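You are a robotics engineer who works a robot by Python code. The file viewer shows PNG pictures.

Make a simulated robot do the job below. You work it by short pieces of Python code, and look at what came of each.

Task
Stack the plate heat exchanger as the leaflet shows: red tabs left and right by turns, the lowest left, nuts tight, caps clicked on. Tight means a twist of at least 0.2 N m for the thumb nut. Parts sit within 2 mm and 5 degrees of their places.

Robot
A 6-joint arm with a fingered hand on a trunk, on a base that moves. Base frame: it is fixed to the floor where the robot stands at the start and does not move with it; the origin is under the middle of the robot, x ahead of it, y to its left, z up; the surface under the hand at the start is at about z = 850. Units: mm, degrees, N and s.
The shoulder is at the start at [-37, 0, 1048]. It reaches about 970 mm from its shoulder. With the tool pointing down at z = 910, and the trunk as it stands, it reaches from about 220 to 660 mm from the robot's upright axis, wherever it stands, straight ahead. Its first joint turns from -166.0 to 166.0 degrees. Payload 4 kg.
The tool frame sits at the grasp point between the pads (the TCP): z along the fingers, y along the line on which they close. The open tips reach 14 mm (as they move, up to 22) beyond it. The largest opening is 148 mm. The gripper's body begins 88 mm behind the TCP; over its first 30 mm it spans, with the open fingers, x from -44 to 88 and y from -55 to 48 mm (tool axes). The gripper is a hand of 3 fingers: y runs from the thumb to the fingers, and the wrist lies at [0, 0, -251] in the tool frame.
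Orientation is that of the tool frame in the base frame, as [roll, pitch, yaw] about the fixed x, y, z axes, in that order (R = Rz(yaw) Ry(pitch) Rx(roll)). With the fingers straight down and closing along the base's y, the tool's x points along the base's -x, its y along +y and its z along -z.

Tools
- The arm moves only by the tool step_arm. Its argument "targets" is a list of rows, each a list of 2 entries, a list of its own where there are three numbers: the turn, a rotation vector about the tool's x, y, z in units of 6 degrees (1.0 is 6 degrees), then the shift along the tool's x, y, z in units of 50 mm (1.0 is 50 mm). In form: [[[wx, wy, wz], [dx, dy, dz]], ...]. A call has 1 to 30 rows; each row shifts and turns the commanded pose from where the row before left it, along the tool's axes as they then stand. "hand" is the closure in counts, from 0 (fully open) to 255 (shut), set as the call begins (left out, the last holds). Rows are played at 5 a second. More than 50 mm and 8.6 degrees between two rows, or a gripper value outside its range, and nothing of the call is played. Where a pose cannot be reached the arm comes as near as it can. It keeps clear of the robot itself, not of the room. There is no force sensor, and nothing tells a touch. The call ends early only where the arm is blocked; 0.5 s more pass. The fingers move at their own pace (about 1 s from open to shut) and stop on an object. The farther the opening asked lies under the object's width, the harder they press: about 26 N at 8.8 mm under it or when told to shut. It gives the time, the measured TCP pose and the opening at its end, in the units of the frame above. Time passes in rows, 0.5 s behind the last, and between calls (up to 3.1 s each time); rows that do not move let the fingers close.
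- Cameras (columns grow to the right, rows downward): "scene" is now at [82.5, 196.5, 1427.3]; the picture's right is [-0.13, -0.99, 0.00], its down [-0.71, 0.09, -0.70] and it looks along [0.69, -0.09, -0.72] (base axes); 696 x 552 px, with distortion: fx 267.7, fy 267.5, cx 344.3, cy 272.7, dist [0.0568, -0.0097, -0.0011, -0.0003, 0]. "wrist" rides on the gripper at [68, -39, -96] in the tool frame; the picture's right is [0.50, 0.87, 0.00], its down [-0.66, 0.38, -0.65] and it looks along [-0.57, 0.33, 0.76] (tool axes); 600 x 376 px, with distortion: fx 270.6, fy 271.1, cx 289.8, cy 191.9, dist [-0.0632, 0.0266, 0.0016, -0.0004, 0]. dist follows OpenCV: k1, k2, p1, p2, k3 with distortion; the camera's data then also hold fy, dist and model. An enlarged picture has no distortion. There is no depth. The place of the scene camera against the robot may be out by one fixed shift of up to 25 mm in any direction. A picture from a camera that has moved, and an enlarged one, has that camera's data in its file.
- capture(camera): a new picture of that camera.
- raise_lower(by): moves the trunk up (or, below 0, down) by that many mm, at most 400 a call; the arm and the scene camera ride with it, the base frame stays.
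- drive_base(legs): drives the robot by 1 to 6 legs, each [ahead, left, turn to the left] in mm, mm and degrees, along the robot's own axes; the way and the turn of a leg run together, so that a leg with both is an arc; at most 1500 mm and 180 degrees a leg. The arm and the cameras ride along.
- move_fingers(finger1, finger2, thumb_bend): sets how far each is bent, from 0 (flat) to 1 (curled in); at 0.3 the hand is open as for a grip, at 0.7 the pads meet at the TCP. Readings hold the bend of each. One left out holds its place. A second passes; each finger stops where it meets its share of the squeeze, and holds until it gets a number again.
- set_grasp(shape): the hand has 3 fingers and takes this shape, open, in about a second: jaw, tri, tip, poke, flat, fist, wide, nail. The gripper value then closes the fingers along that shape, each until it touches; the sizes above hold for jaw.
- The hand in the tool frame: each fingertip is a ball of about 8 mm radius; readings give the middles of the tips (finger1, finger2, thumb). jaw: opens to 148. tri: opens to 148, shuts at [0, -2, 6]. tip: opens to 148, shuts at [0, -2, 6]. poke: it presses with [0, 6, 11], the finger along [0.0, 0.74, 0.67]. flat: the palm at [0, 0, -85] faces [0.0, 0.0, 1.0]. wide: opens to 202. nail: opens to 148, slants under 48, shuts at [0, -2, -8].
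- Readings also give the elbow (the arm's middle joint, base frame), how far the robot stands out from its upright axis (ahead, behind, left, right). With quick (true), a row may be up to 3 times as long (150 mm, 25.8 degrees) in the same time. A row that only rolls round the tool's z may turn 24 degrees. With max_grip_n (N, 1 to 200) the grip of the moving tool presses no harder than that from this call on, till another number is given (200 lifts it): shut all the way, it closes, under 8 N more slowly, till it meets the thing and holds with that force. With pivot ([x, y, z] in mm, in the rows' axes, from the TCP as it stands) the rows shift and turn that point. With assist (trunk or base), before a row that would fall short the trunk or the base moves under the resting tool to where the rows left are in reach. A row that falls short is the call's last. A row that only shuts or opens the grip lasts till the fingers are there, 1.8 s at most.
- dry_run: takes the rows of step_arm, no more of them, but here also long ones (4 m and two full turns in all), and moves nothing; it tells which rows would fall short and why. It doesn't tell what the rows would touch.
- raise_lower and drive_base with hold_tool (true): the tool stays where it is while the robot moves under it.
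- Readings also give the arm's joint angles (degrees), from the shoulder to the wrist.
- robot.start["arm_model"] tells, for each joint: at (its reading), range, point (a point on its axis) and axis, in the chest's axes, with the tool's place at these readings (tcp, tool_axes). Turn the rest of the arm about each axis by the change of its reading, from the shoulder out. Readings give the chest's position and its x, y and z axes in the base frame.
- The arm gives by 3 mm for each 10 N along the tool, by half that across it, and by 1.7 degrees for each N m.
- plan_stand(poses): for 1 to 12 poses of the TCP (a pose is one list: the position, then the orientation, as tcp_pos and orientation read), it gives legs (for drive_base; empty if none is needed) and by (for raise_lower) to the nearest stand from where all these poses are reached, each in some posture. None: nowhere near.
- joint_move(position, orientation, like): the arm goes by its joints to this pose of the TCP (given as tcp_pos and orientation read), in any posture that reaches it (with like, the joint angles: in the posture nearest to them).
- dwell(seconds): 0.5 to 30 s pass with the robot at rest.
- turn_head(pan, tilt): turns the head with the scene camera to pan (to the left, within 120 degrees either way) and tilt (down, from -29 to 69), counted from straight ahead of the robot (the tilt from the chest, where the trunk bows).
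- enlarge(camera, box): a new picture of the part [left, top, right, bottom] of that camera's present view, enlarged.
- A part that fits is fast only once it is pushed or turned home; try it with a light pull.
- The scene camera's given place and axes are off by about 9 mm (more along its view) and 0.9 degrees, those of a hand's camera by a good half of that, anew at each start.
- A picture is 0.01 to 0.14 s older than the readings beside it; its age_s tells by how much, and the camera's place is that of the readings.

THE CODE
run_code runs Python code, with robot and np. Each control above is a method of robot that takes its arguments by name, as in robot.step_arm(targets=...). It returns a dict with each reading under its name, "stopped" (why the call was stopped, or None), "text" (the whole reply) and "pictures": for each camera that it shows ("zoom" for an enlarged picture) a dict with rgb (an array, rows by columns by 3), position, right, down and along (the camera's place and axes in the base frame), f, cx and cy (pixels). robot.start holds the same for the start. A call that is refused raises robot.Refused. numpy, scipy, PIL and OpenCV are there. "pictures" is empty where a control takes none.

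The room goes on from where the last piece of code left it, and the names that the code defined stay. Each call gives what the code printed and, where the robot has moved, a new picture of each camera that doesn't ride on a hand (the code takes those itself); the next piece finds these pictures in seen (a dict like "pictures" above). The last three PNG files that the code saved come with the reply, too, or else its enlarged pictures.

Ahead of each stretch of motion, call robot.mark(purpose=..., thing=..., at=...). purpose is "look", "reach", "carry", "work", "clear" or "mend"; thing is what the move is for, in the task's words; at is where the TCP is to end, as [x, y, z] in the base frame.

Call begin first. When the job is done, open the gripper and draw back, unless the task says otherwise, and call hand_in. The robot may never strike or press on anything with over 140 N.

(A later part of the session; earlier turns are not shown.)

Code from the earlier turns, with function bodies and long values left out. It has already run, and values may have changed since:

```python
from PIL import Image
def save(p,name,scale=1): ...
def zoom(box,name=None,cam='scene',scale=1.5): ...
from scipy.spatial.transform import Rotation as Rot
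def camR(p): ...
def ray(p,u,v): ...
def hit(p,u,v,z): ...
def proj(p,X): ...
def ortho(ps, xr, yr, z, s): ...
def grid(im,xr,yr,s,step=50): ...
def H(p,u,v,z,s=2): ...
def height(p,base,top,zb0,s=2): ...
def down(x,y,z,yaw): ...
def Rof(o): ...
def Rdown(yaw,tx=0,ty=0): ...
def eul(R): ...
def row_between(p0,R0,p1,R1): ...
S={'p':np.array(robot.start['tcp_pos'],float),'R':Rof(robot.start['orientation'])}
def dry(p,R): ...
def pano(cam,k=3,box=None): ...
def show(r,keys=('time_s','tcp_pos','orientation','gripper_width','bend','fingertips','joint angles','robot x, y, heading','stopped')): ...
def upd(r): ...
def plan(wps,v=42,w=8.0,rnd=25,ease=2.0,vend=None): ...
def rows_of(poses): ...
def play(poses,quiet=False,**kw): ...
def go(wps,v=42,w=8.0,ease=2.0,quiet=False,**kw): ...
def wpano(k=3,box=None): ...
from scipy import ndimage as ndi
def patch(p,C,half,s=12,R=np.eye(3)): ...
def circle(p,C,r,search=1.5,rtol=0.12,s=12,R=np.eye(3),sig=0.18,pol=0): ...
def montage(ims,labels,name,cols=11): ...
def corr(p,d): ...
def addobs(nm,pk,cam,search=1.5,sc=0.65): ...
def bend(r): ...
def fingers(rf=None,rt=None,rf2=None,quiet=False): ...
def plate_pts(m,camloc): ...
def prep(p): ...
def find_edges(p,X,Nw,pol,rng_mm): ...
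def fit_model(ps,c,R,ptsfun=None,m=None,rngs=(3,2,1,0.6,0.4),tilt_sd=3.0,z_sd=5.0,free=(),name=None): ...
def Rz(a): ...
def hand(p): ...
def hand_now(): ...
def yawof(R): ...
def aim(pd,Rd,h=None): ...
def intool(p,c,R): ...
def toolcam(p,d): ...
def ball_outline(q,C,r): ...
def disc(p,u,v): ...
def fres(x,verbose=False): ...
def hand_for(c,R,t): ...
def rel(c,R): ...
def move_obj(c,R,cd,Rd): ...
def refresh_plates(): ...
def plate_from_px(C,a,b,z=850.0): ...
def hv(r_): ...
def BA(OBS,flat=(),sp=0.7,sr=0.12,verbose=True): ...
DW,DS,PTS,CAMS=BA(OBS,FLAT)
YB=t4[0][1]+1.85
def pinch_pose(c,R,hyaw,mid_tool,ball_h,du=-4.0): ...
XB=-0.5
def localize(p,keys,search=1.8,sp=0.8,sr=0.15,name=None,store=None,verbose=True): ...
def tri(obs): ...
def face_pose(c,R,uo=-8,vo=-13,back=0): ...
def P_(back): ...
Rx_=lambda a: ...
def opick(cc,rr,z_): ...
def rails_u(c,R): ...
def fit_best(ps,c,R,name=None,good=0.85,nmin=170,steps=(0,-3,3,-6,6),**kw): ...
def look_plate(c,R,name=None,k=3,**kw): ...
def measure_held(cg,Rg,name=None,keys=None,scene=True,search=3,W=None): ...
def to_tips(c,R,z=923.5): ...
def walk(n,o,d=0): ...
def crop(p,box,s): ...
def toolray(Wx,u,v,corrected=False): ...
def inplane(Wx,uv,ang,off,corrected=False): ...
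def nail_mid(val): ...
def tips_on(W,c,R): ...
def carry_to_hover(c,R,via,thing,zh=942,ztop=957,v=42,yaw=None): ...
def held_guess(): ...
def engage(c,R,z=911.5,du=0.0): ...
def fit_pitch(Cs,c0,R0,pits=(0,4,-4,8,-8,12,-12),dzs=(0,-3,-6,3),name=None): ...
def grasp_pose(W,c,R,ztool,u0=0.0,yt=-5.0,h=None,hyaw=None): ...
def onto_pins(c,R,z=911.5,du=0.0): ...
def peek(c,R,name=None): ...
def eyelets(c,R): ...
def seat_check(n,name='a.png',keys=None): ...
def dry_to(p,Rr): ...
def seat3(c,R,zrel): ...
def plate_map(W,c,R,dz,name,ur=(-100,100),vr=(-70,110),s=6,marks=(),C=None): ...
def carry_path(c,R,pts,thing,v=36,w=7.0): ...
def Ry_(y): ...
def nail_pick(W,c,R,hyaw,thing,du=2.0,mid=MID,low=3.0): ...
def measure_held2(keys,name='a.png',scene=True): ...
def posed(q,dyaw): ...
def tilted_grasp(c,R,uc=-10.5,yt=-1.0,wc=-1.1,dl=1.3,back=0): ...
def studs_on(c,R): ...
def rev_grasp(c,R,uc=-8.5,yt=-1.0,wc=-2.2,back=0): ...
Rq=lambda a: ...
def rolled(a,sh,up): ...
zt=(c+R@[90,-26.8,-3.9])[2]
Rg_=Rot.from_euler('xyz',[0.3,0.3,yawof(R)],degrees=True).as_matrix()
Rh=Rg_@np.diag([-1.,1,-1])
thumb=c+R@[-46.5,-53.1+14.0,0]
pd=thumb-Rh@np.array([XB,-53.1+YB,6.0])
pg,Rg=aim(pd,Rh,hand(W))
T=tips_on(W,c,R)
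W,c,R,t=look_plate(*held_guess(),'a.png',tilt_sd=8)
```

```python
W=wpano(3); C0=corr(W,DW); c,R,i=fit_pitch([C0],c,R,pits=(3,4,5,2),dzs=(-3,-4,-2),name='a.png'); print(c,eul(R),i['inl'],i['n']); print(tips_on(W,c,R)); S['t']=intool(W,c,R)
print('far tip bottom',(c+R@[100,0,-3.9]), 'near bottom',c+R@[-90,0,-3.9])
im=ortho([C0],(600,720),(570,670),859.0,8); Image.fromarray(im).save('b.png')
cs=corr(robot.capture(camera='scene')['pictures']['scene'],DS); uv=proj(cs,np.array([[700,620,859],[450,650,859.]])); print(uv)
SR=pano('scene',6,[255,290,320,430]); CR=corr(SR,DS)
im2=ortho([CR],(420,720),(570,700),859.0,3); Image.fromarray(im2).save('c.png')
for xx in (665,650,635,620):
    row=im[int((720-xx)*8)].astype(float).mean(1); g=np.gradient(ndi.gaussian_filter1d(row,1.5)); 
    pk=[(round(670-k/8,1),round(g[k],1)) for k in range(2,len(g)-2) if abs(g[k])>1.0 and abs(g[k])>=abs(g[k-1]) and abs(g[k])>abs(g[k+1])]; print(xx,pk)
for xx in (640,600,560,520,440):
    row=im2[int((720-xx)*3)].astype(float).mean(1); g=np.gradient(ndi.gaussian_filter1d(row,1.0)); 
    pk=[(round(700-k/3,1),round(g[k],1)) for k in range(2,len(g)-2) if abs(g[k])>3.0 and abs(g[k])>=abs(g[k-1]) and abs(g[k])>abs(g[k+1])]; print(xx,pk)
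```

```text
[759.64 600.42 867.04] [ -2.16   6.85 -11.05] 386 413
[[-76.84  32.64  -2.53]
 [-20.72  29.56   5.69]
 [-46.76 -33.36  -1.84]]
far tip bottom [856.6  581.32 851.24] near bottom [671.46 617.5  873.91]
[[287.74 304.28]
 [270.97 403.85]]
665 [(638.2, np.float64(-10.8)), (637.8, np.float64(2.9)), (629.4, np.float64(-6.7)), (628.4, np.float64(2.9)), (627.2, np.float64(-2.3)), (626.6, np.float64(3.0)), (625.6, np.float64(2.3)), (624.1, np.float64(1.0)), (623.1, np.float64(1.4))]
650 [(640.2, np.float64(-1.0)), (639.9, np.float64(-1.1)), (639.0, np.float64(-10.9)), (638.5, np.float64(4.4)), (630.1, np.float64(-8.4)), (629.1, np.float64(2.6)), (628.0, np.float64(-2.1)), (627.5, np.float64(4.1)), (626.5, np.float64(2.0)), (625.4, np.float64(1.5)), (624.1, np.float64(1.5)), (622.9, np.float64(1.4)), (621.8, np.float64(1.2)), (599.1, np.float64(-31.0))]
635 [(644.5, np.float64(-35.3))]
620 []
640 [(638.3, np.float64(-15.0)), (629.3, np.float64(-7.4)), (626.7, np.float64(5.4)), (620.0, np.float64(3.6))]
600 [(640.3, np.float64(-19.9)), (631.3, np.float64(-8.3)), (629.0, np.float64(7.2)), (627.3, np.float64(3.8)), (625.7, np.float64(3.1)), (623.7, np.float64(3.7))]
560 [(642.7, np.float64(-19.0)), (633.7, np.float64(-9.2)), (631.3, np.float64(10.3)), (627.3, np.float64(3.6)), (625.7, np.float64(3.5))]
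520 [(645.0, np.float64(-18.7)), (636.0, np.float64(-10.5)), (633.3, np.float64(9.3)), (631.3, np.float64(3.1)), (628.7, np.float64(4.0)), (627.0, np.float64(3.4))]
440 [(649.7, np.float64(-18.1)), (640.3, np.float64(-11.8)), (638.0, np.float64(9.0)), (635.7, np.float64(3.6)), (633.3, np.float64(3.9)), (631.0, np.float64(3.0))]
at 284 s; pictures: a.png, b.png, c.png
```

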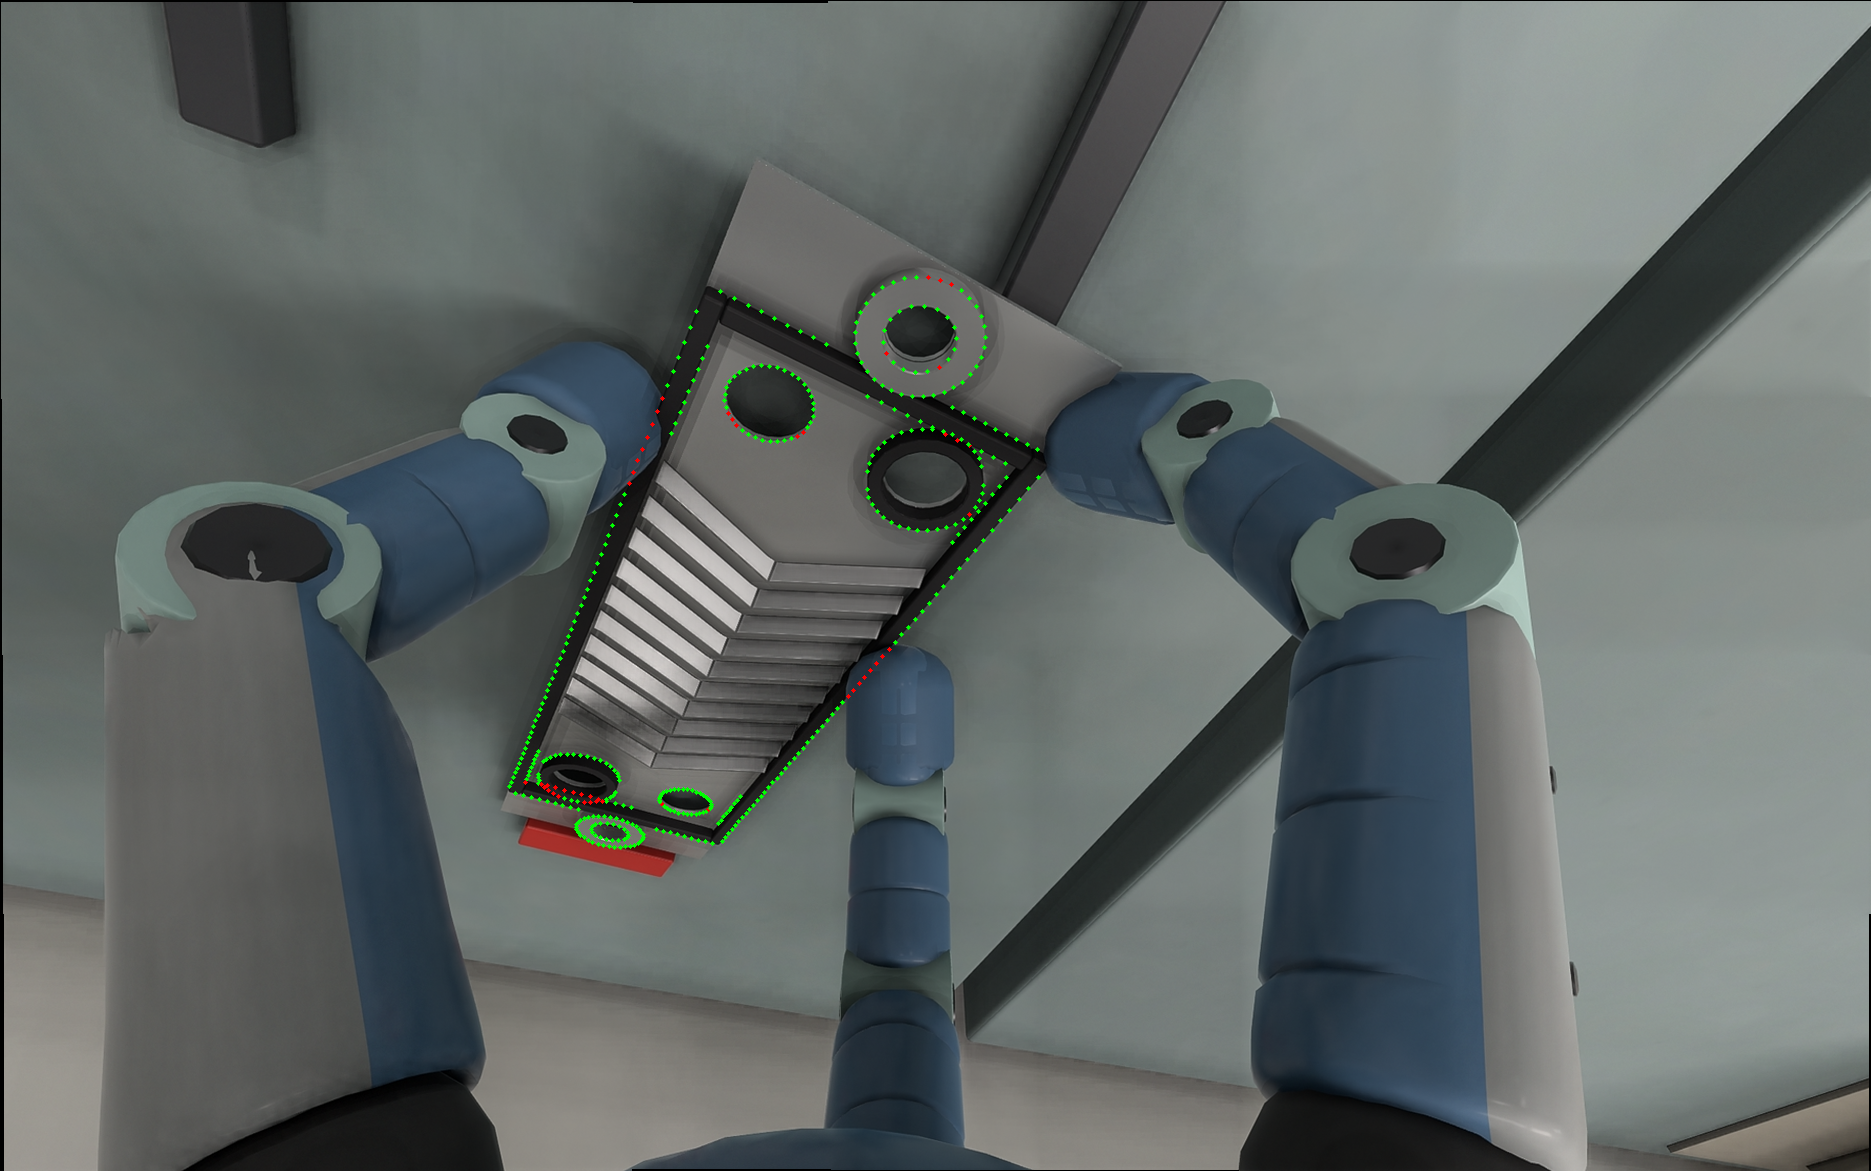

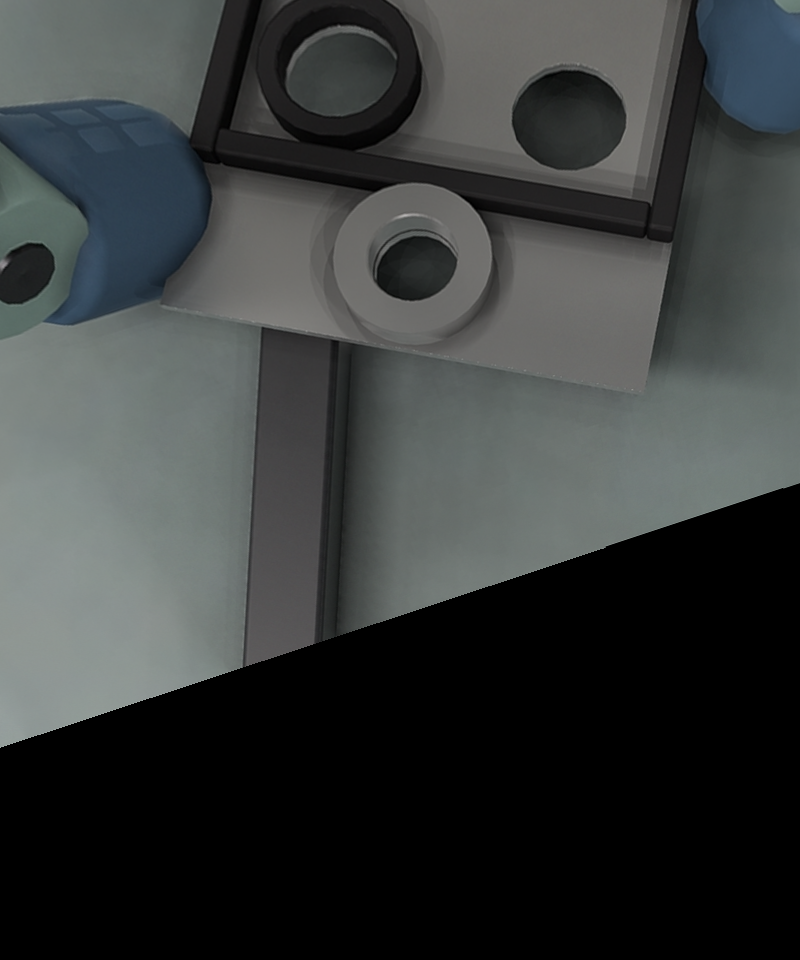

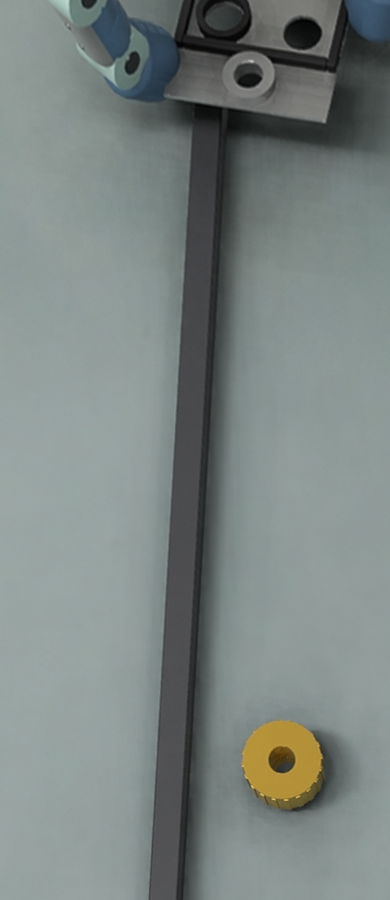

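```python
e2=[hit(C0,185,130,859),hit(C0,262,146,859)]; print(e2)
xe=np.mean(e2,0)[0]+109*np.sin(np.radians(3.25)); print('rail end',xe)
xc=xe-28; yc=634.3-(xc-650)*np.tan(np.radians(3.25))
Rd=Rz(-3.25-yawof(R))@R; pc,Rc=move_obj(c,R,np.array([xc,yc,c[2]]),Rd); print(pc-S['p'])
robot.mark(purpose='carry',thing='tenth plate',at=[float(a) for a in pc.round()])
go([(pc,Rc,16)],ease=2.0)
cg,Rg=held_guess(); W=wpano(3); C0=corr(W,DW); c,R,i=fit_pitch([C0],cg,Rg,pits=(0,-2,2),dzs=(0,2,-2),name='a.png'); print(c,eul(R),i['inl'],i['n']); print(tips_on(W,c,R)); S['t']=intool(W,c,R)
im=ortho([C0],(500,620),(590,690),859.0,8)
for xx in (565,555,545,535):
    row=im[int((620-xx)*8)].astype(float).mean(1); g=np.gradient(ndi.gaussian_filter1d(row,1.5)); 
    pk=[(round(690-k/8,1),round(float(g[k]),1)) for k in range(2,len(g)-2) if abs(g[k])>2.5 and abs(g[k])>=abs(g[k-1]) and abs(g[k])>abs(g[k+1])]; print(xx,pk,'plate line',round(c[1]+(xx-c[0])*np.tan(np.radians(yawof(R))),1))
```

```text
[array([691.07, 518.16, 859.  ]), array([689.98, 527.38, 859.  ])]
rail end 696.703125134546
[-93.73  26.69   0.  ]
time_s: 285.9 | tcp_pos: [623.8, 648.7, 880.2] | orientation: [179.9, -0.3, 176.5] | gripper_width: 56.9 | bend: [0.55, 0.57, 0.49] | fingertips: [[30.1, 18.1, 7.0], [-26.6, 15.4, 4.9], [-0.2, -47.8, 6.7]] | joint angles: [-34.4, 34.2, 0.0, 82.1, -6.6, 55.5, -49.0] | robot x, y, heading: [170.1, 329.8, -0.1] | stopped: None
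   err [ 1.45 -1.94  0.66] [ 0.02 -0.28  0.  ]
[668.77 631.74 867.69] [-2.94  6.95 -3.64] 376 407
[[-76.98  32.53  -2.13]
 [-20.88  29.58   6.29]
 [-46.67 -33.36  -1.94]]
565 [(643.9, -9.8), (643.4, 5.0), (634.8, -8.3), (634.0, 4.6), (633.4, -3.2), (632.6, 2.7), (606.9, -30.7)] plate line 638.3
555 [(644.4, -10.9), (643.9, 6.4), (635.4, -9.2), (634.5, 4.0), (633.9, -3.1), (633.2, 2.8), (627.0, -25.5)] plate line 639.0
545 [(647.6, -29.9)] plate line 639.6
535 [(668.1, -34.8)] plate line 640.3
at 286 s; pictures: scene, a.png
```

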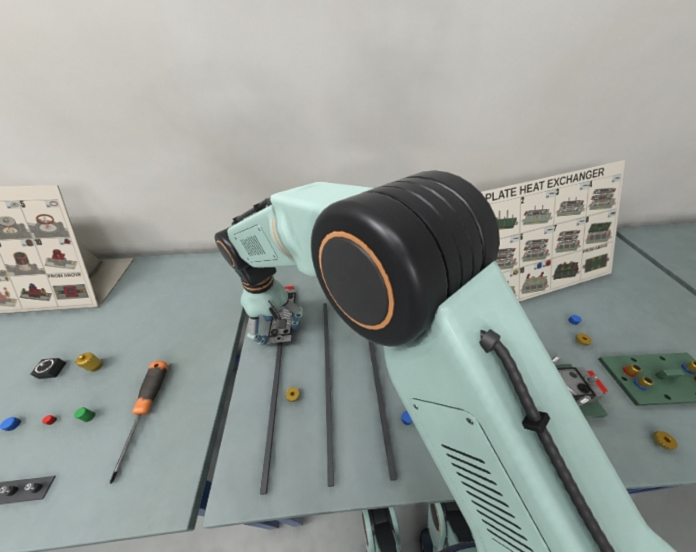

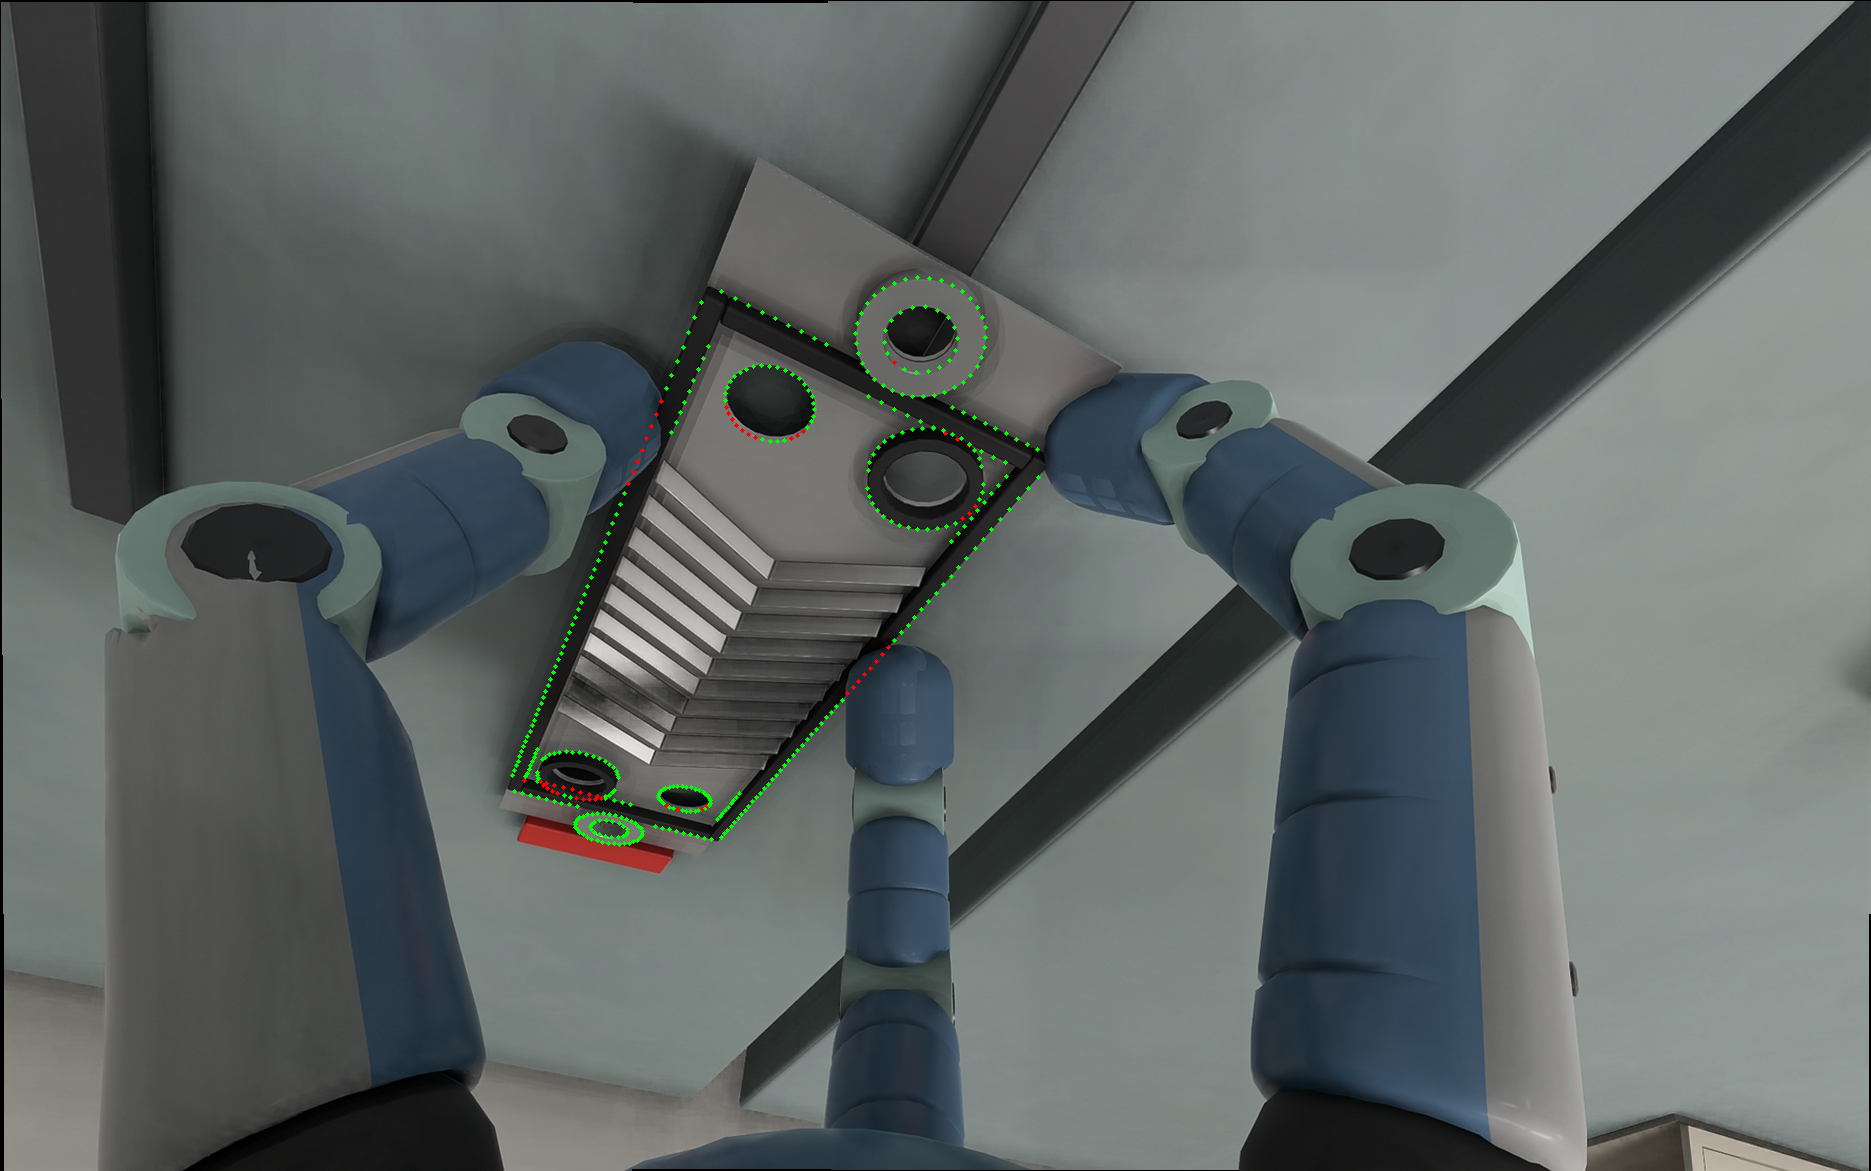

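```python
go([(S['p']+[0,1.2,-11.5],S['R'],5)],ease=1.2)
cg=np.array([c[0],c[1]+1.2,863.2]); W=wpano(3); C0=corr(W,DW); c,R,i=fit_pitch([C0],cg,Rz(-3.6),pits=(0,2,-2,4),dzs=(0,2,-2)); print(c,eul(R),i['inl'],i['n']); print(tips_on(W,c,R))
assert abs(eul(R)[1])<3
robot.mark(purpose='reach',thing='tenth plate',at=[668,639,867])
play([(S['p'],S['R'])]*3,hand=hv(65),max_grip_n=200)
W,c,R,t=look_plate(np.r_[c[:2],863.2],Rz(yawof(R)),'a.png',tilt_sd=6); print(tips_on(W,c,R))
```

```text
time_s: 287.0 | tcp_pos: [623.8, 650.1, 870.1] | orientation: [180.0, -0.4, 176.5] | gripper_width: 57.8 | bend: [0.54, 0.51, 0.49] | fingertips: [[32.7, 20.9, 4.9], [-37.5, 23.0, 6.7], [0.6, -43.4, 5.8]] | joint angles: [-34.4, 35.3, 0.0, 82.0, -6.6, 54.7, -48.8] | robot x, y, heading: [170.1, 329.8, -0.1] | stopped: None
   err [ 1.45 -1.74  2.06] [ 0.12 -0.18  0.  ]
[669.52 636.38 862.46] [-2.14  1.91 -2.85] 173 240
[[-78.85  34.57   0.09]
 [ -8.6   35.81   0.06]
 [-47.53 -30.06  -2.66]]
time_s: 289.0 | tcp_pos: [623.8, 650.2, 870.3] | orientation: [179.9, -0.6, 176.5] | gripper_width: 112.5 | bend: [0.4, 0.39, 0.4] | fingertips: [[57.4, 31.6, 6.4], [-56.5, 32.0, 6.4], [-0.2, -64.5, 5.9]] | joint angles: [-34.4, 35.3, 0.0, 82.0, -6.6, 54.7, -48.8] | robot x, y, heading: [170.1, 329.8, -0.1] | stopped: None
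   err [ 1.45 -1.64  2.26] [0.02 0.02 0.  ]
  plate [668.99 640.37 862.06] [-17.93   0.25  -2.28] 405 433 in tool [-45.76  -8.84   6.12] [161.85   0.27 178.75] hand-cmd [1.57 0.14 0.59]
[[-102.26   40.49   13.48]
 [  11.62   38.69   12.33]
 [ -46.76  -52.07  -16.6 ]]
at 289 s; pictures: scene, a.png
```

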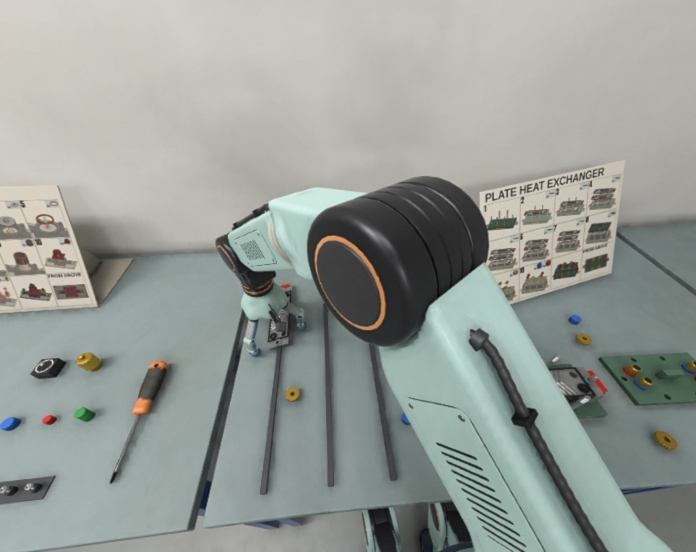

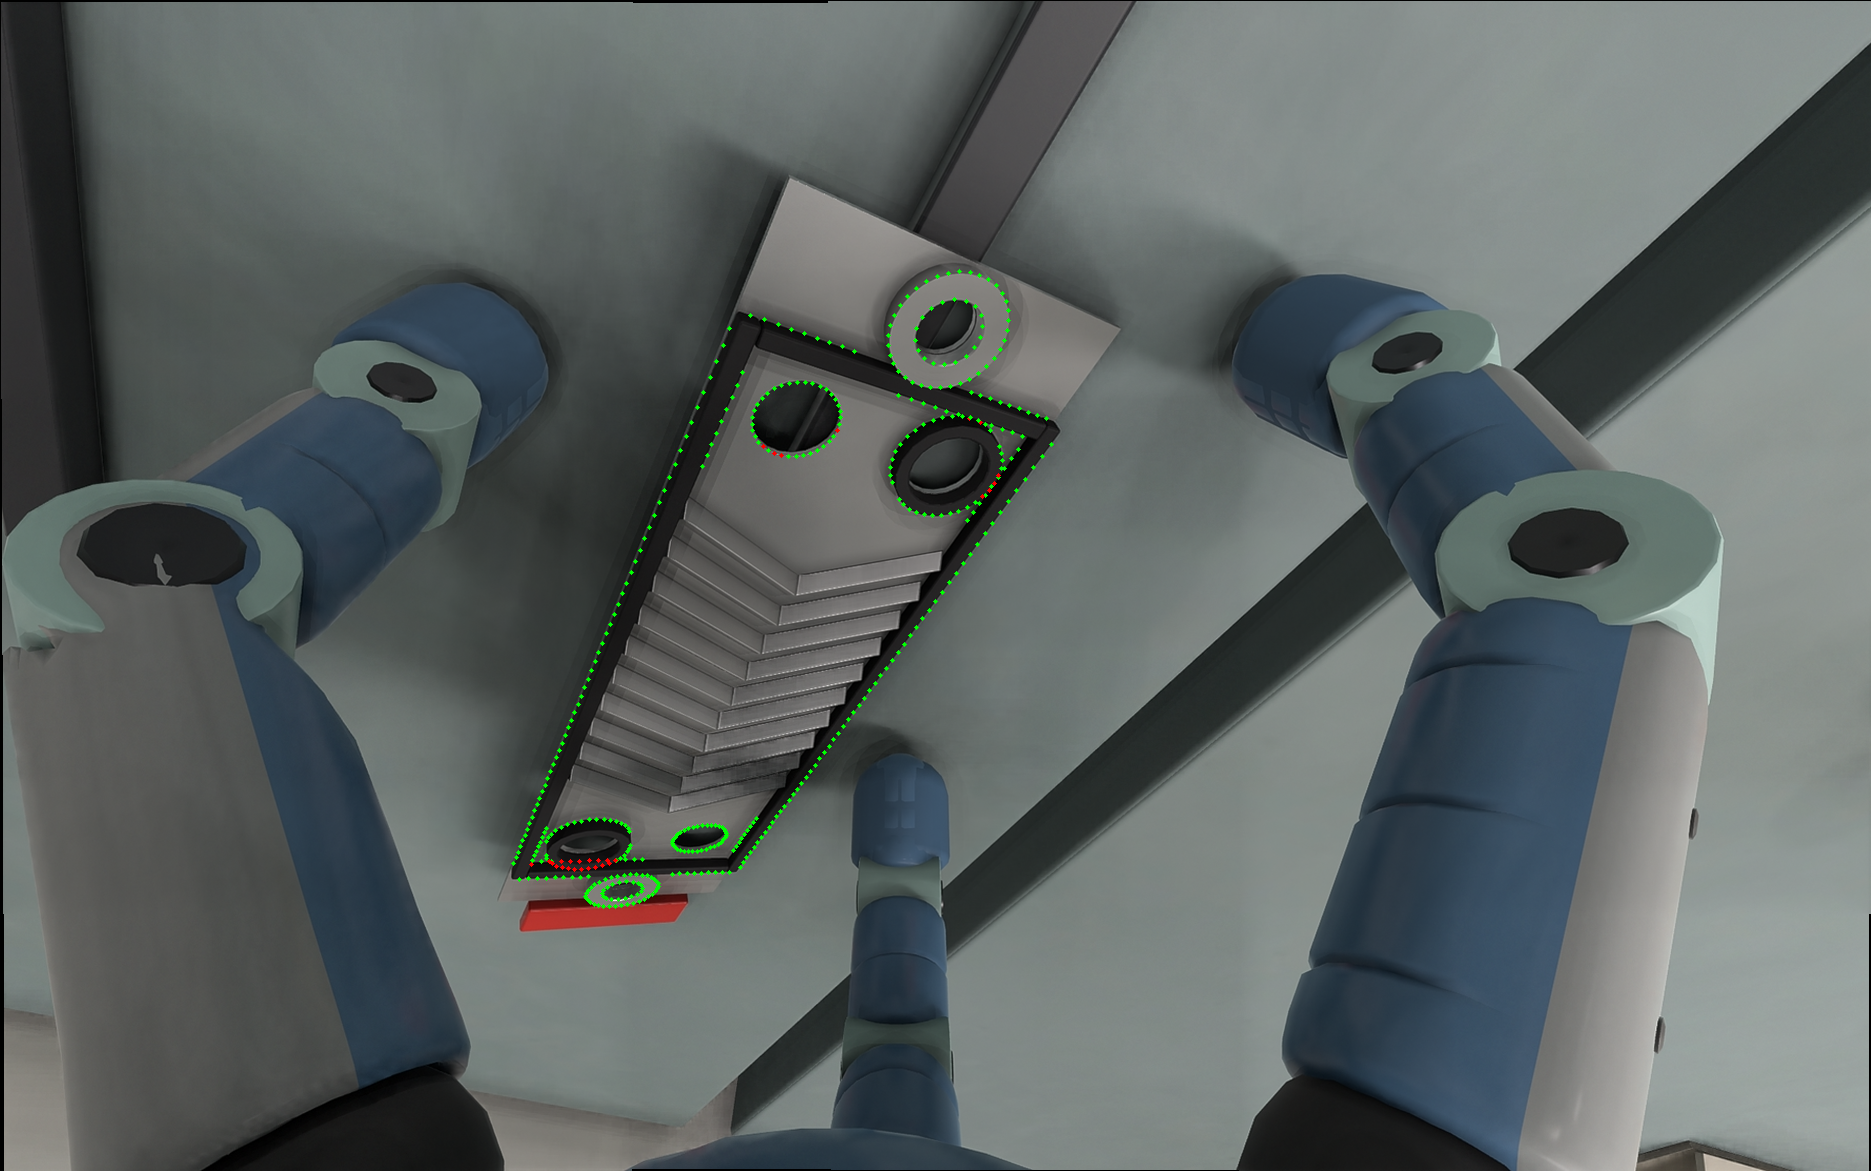

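```python
C0=corr(W,DW); im=ortho([C0],(500,620),(590,690),c[2]-3.06,8)
for xx in (565,555):
    row=im[int((620-xx)*8)].astype(float).mean(1); g=np.gradient(ndi.gaussian_filter1d(row,1.5)); 
    pk=[(round(690-k/8,1),round(float(g[k]),1)) for k in range(2,len(g)-2) if abs(g[k])>2.5 and abs(g[k])>=abs(g[k-1]) and abs(g[k])>abs(g[k+1])]; print(xx,pk)
le=c+R@[0,26.8,-3.9]; print(le)
Rr=Rz(-3.25); rail_left=le-27.8*Rr[:,1]; print(rail_left, 'at x=565:',rail_left[1]+(rail_left[0]-565)*np.tan(np.radians(3.25)))
Rh=Rdown(176.75); h=hand(W)
def fpose(d,z): return aim(np.r_[(rail_left+d*Rr[:,1])[:2],le[2]+z]-Rh@np.array([XB,31.8+YB,6.3]),Rh,h)
pA,RA=fpose(41,8.7); pB,_=fpose(27.8,8.7); pC,_=fpose(34,11); print(pA-S['p'],pB-pA)
go([(pA+[-6,0,2],RA,16),(pA,RA,8),(pB,RA,4)],ease=1.0)
W,c2,R2,t=look_plate(c-6*Rr[:,1]+[0,0,2],Rr@Rot.from_rotvec([-23,0,0],degrees=True).as_matrix(),'a.png',tilt_sd=10); print(tips_on(W,c2,R2))
```

```text
565 [(681.0, -3.5), (644.4, -12.0), (643.9, 5.4), (635.4, -8.7), (634.6, 4.1), (634.0, -3.2), (633.5, 2.8), (609.6, -31.4)]
555 [(645.0, -12.7), (644.5, 7.2), (636.0, -10.1), (635.1, 4.2), (634.5, -3.4), (633.9, 2.7), (633.5, 2.5), (629.9, -23.2)]
[669.9  664.65 850.09]
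[668.33 636.9  850.09] at x=565: 642.7623640826172
[44.41 -6.2  -3.53] [ -0.75 -13.18   0.  ]
time_s: 291.1 | tcp_pos: [666.8, 632.7, 865.3] | orientation: [179.8, 0.1, 176.5] | gripper_width: 112.6 | bend: [0.39, 0.39, 0.4] | fingertips: [[56.1, 32.5, 5.6], [-55.9, 33.3, 5.8], [-0.2, -64.5, 5.9]] | joint angles: [-30.7, 38.9, 0.0, 75.0, -6.0, 57.3, -53.1] | robot x, y, heading: [170.1, 329.8, -0.1] | stopped: None
   err [0.78 0.24 0.79] [-0.28 -0.16  0.27]
  plate [668.04 635.67 863.13] [-22.15  -0.08  -3.32] 363 399 in tool [-1.67  3.78  1.53] [157.64   0.07 179.76] hand-cmd [ 0.12 -0.47  0.15]
[[-57.66  28.3    7.32]
 [ 54.34  28.74   7.13]
 [ -1.76 -61.48 -30.01]]
at 291 s; pictures: scene, a.png
```

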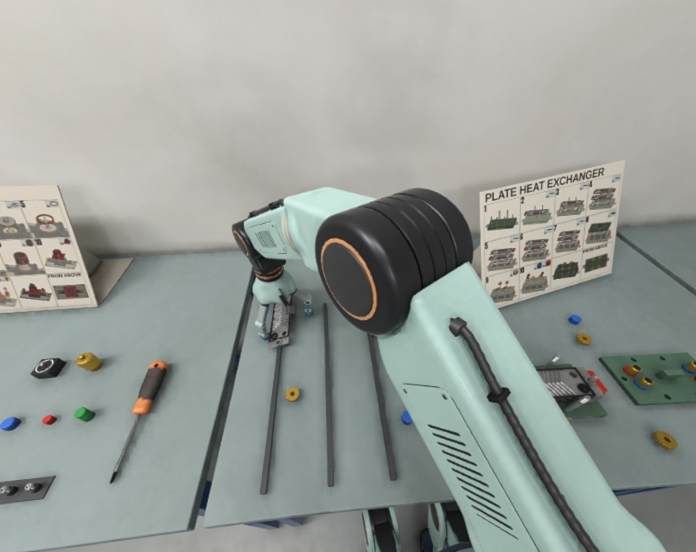

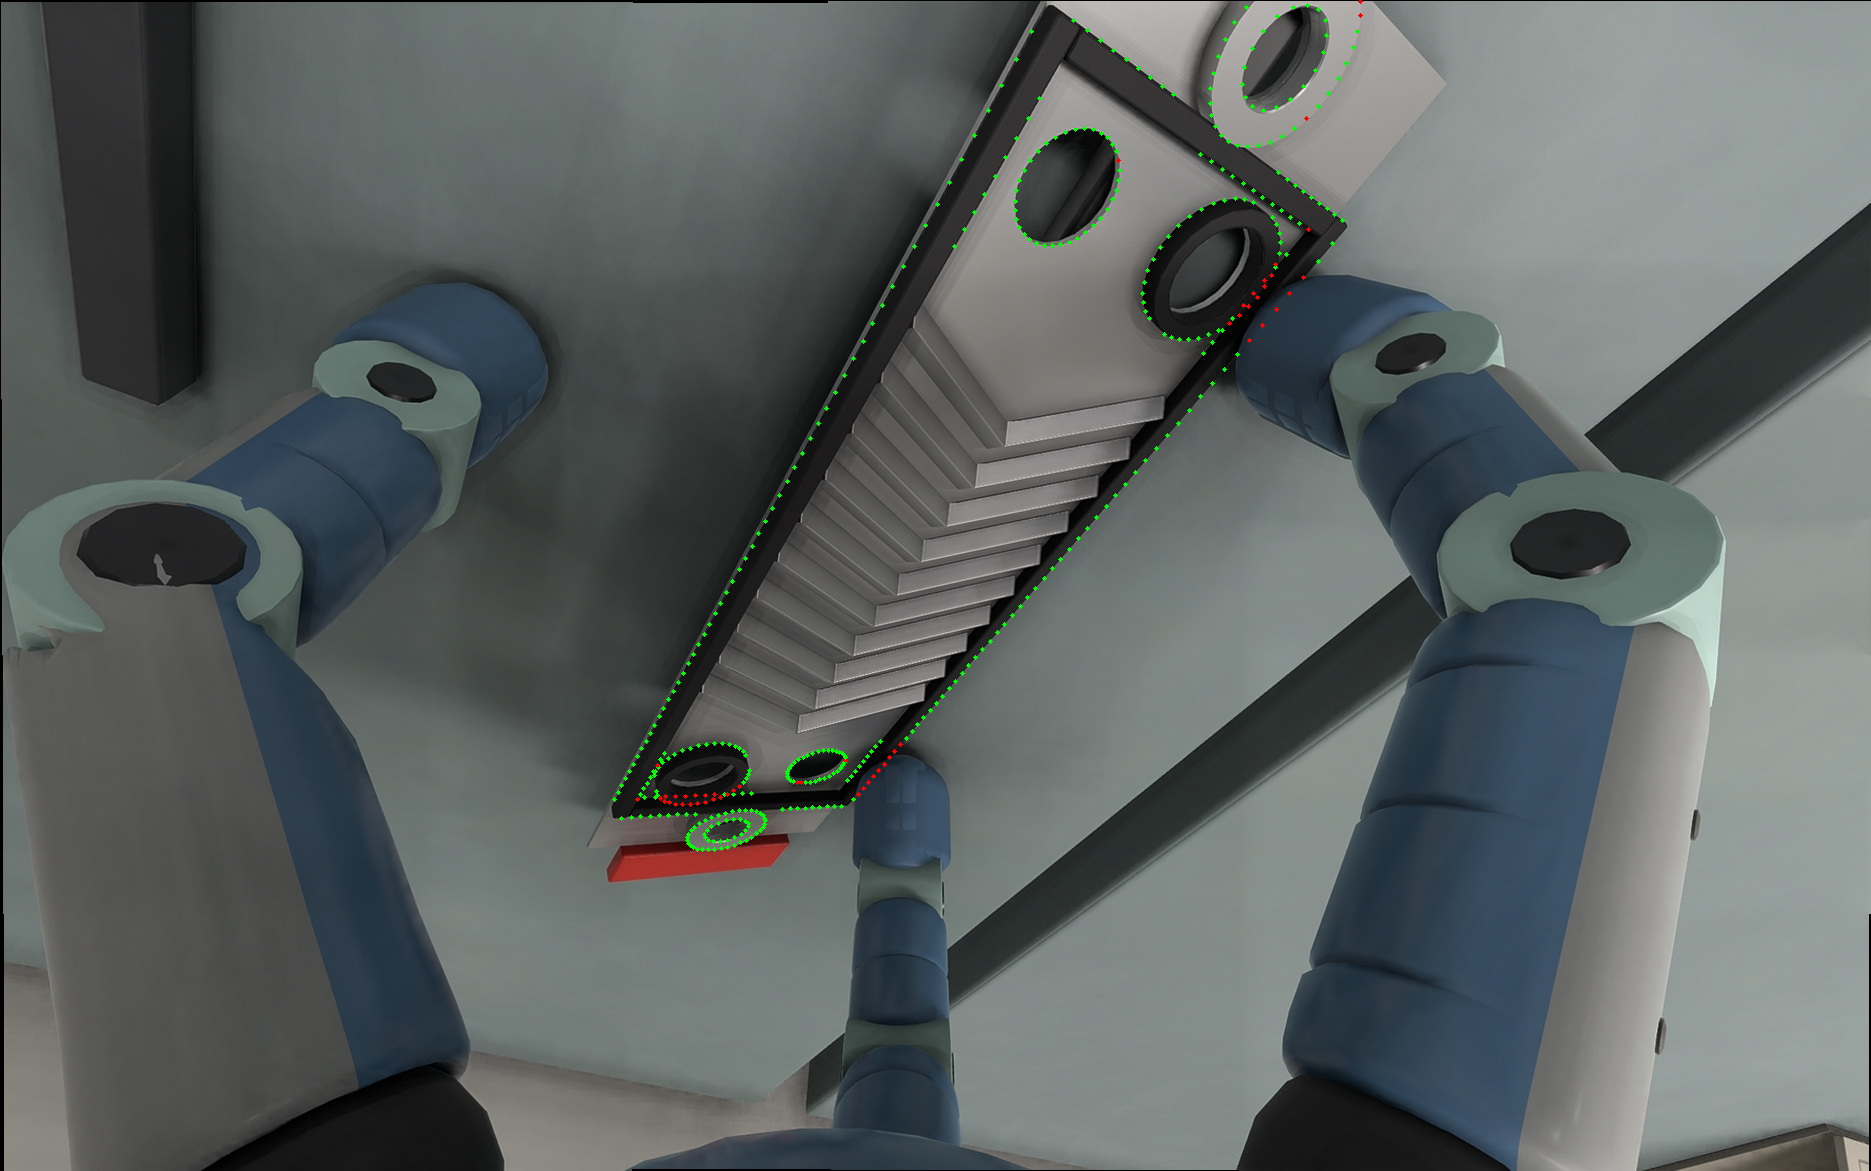

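```python
go([(pB+3*Rr[:,1],RA,3),(pC+1.0*Rr[:,1],RA,3)],ease=1.0)
W,c,R,t=look_plate(np.r_[c2[0],c2[1]-1.5,862.9],Rr,'a.png',tilt_sd=10); print(tips_on(W,c,R))
```

```text
time_s: 292.2 | tcp_pos: [666.3, 639.5, 866.7] | orientation: [179.9, 0.0, 176.5] | gripper_width: 112.9 | bend: [0.39, 0.39, 0.39] | fingertips: [[56.1, 32.5, 5.6], [-56.2, 31.6, 6.1], [-0.2, -64.5, 5.9]] | joint angles: [-31.3, 39.5, 0.0, 73.6, -6.2, 58.2, -52.5] | robot x, y, heading: [170.1, 329.8, -0.1] | stopped: None
   err [-0.12 -0.15 -0.11] [-0.19 -0.06  0.27]
  plate [667.4  636.9  862.42] [-0.08 -0.14 -4.29] 360 393 in tool [-1.43 -3.19  4.16] [ 179.82    0.21 -179.23] hand-cmd [-0.25  0.51 -0.22]
[[-58.01  34.92  -1.12]
 [ 54.29  35.53  -2.02]
 [ -0.42 -61.31  -1.93]]
at 292 s; pictures: scene, a.png
```

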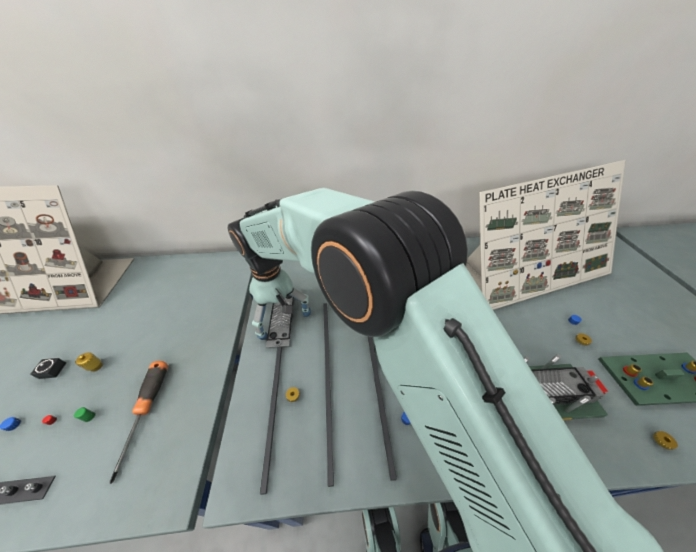

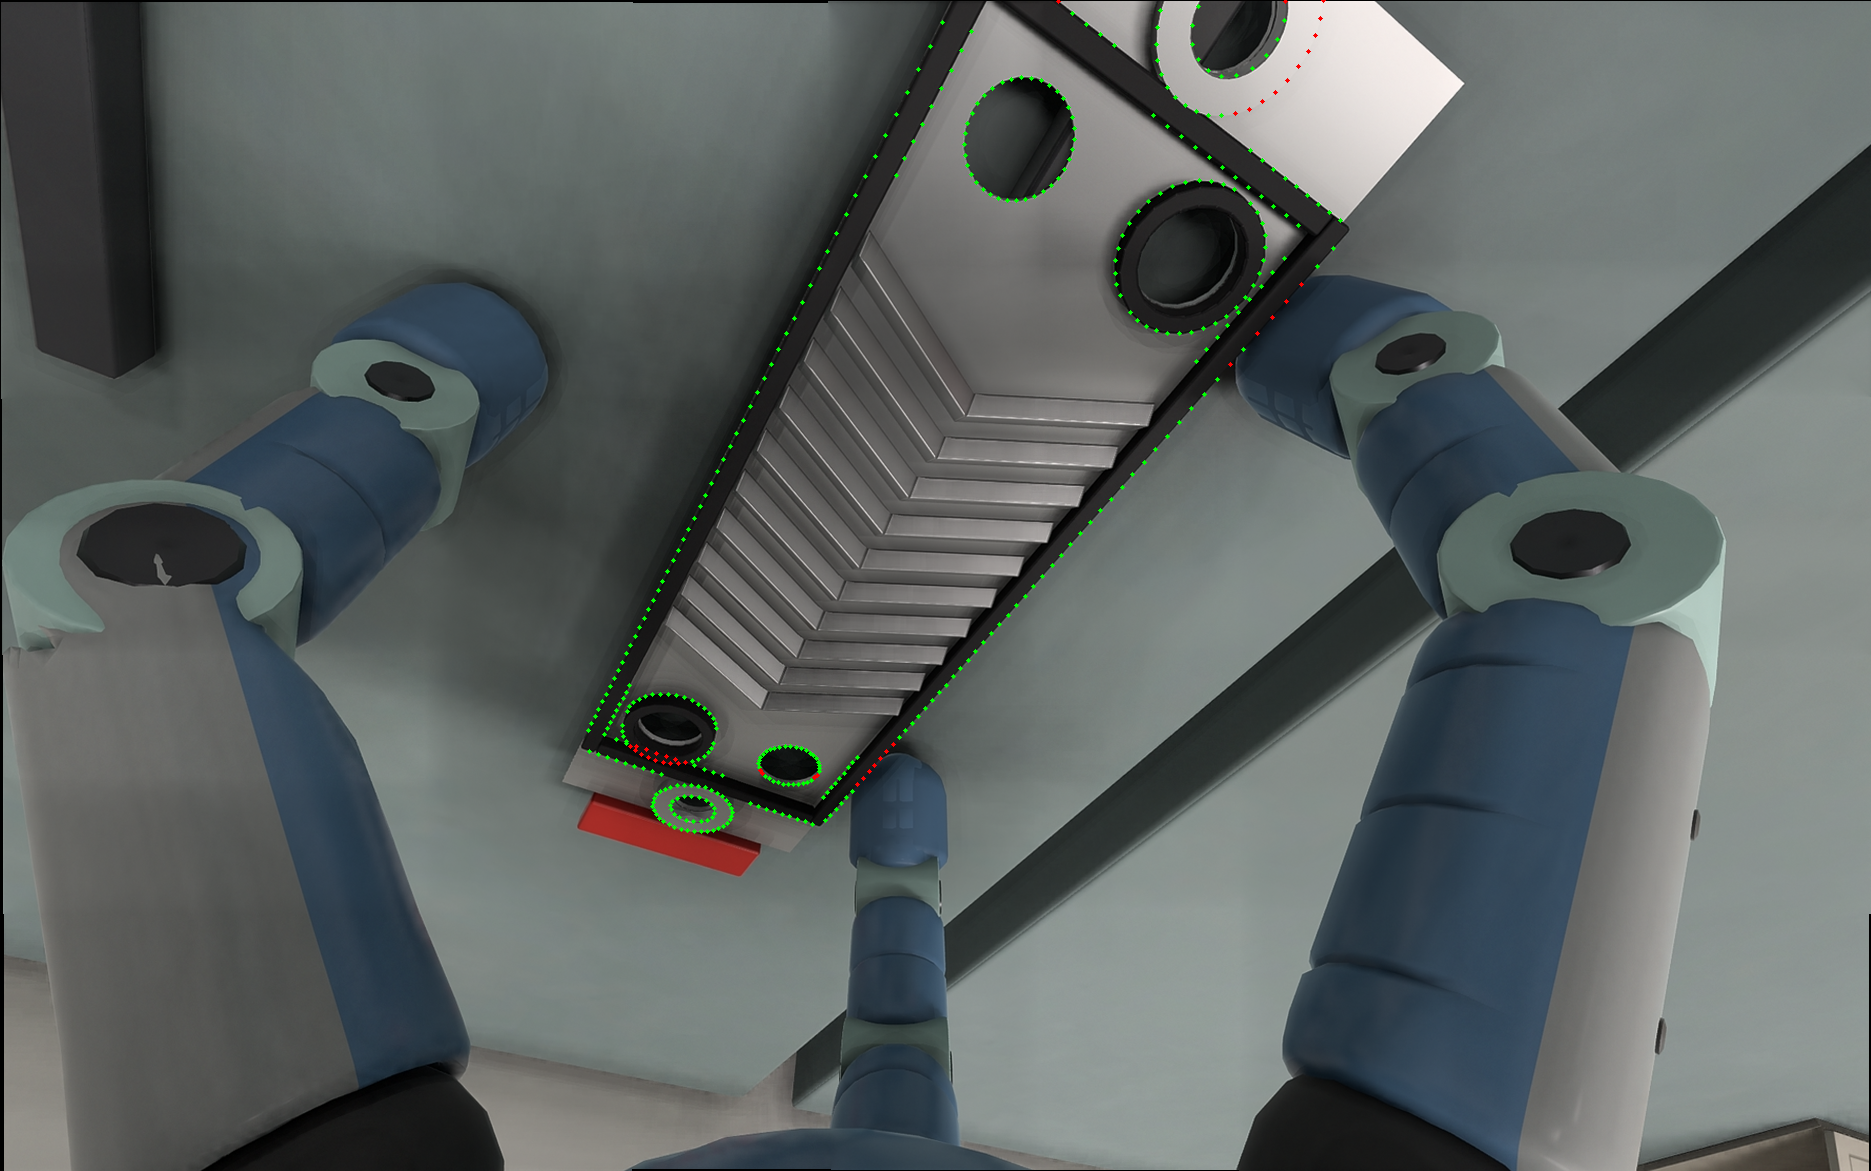

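```python
pg,Rg=grasp_pose(W,c,R,3.8,0.0,yt=-3.6,hyaw=177); print(pg-S['p'])
play([(pg,Rg)],max_grip_n=13,quiet=True)
fingers(62,30)
W,c,R,t=look_plate(c,R,tilt_sd=6); T=tips_on(W,c,R); print(T); S['t']=t
assert T[:,2].max()<0.6 and abs(T[:,1]).max()<35.5
robot.mark(purpose='carry',thing='tenth plate',at=[407,116,909])
go([(S['p']+[0,0,14],S['R'],6)],ease=1.0)
W,c,R,t=look_plate(*held_guess(),'a.png',tilt_sd=8); print(tips_on(W,c,R)); S['t']=t
```

```text
[ 0.97  0.03 -0.37]
time_s: 294.1 | tcp_pos: [669.1, 639.0, 867.4] | orientation: [-179.7, -0.1, 175.9] | gripper_width: 71.3 | bend: [0.39, 0.39, 0.57] | fingertips: [[54.7, 34.5, 6.4], [-55.0, 33.9, 4.7], [-0.2, -32.9, 6.2]] | joint angles: [-31.4, 39.7, 0.0, 73.2, -6.6, 58.7, -51.8] | robot x, y, heading: [170.1, 329.8, -0.1] | stopped: None
   radii [64.67 64.61 32.9 ]
  plate [668.09 638.67 861.75] [-0.16 -0.1  -3.74] 351 384 in tool [-0.9  -0.21  4.11] [-179.74    0.24  179.84] hand-cmd [-0.18 -0.72 -0.58]
[[-55.51  34.85  -2.22]
 [ 54.19  33.95  -0.96]
 [ -0.8  -32.7   -1.94]]
time_s: 295.2 | tcp_pos: [667.1, 639.5, 880.4] | orientation: [-179.7, -0.1, 175.9] | gripper_width: 69.8 | bend: [0.4, 0.39, 0.58] | fingertips: [[54.7, 34.5, 6.4], [-56.1, 33.4, 5.6], [-0.3, -31.5, 7.7]] | joint angles: [-31.6, 38.8, 0.0, 72.5, -6.5, 60.3, -51.8] | robot x, y, heading: [170.1, 329.8, -0.1] | stopped: None
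   err [-0.3  -0.19 -0.04] [0.11 0.11 0.11]
  plate [668.46 640.89 877.23] [-0.46 -0.12 -3.87] 341 380 in tool [-1.11  1.67  4.87] [179.91   0.15 179.91] hand-cmd [-0.15 -0.35  1.68]
[[-55.76  32.92  -1.33]
 [ 55.04  31.65  -0.83]
 [ -0.87 -33.16  -2.88]]
at 295 s; pictures: scene, a.png
```

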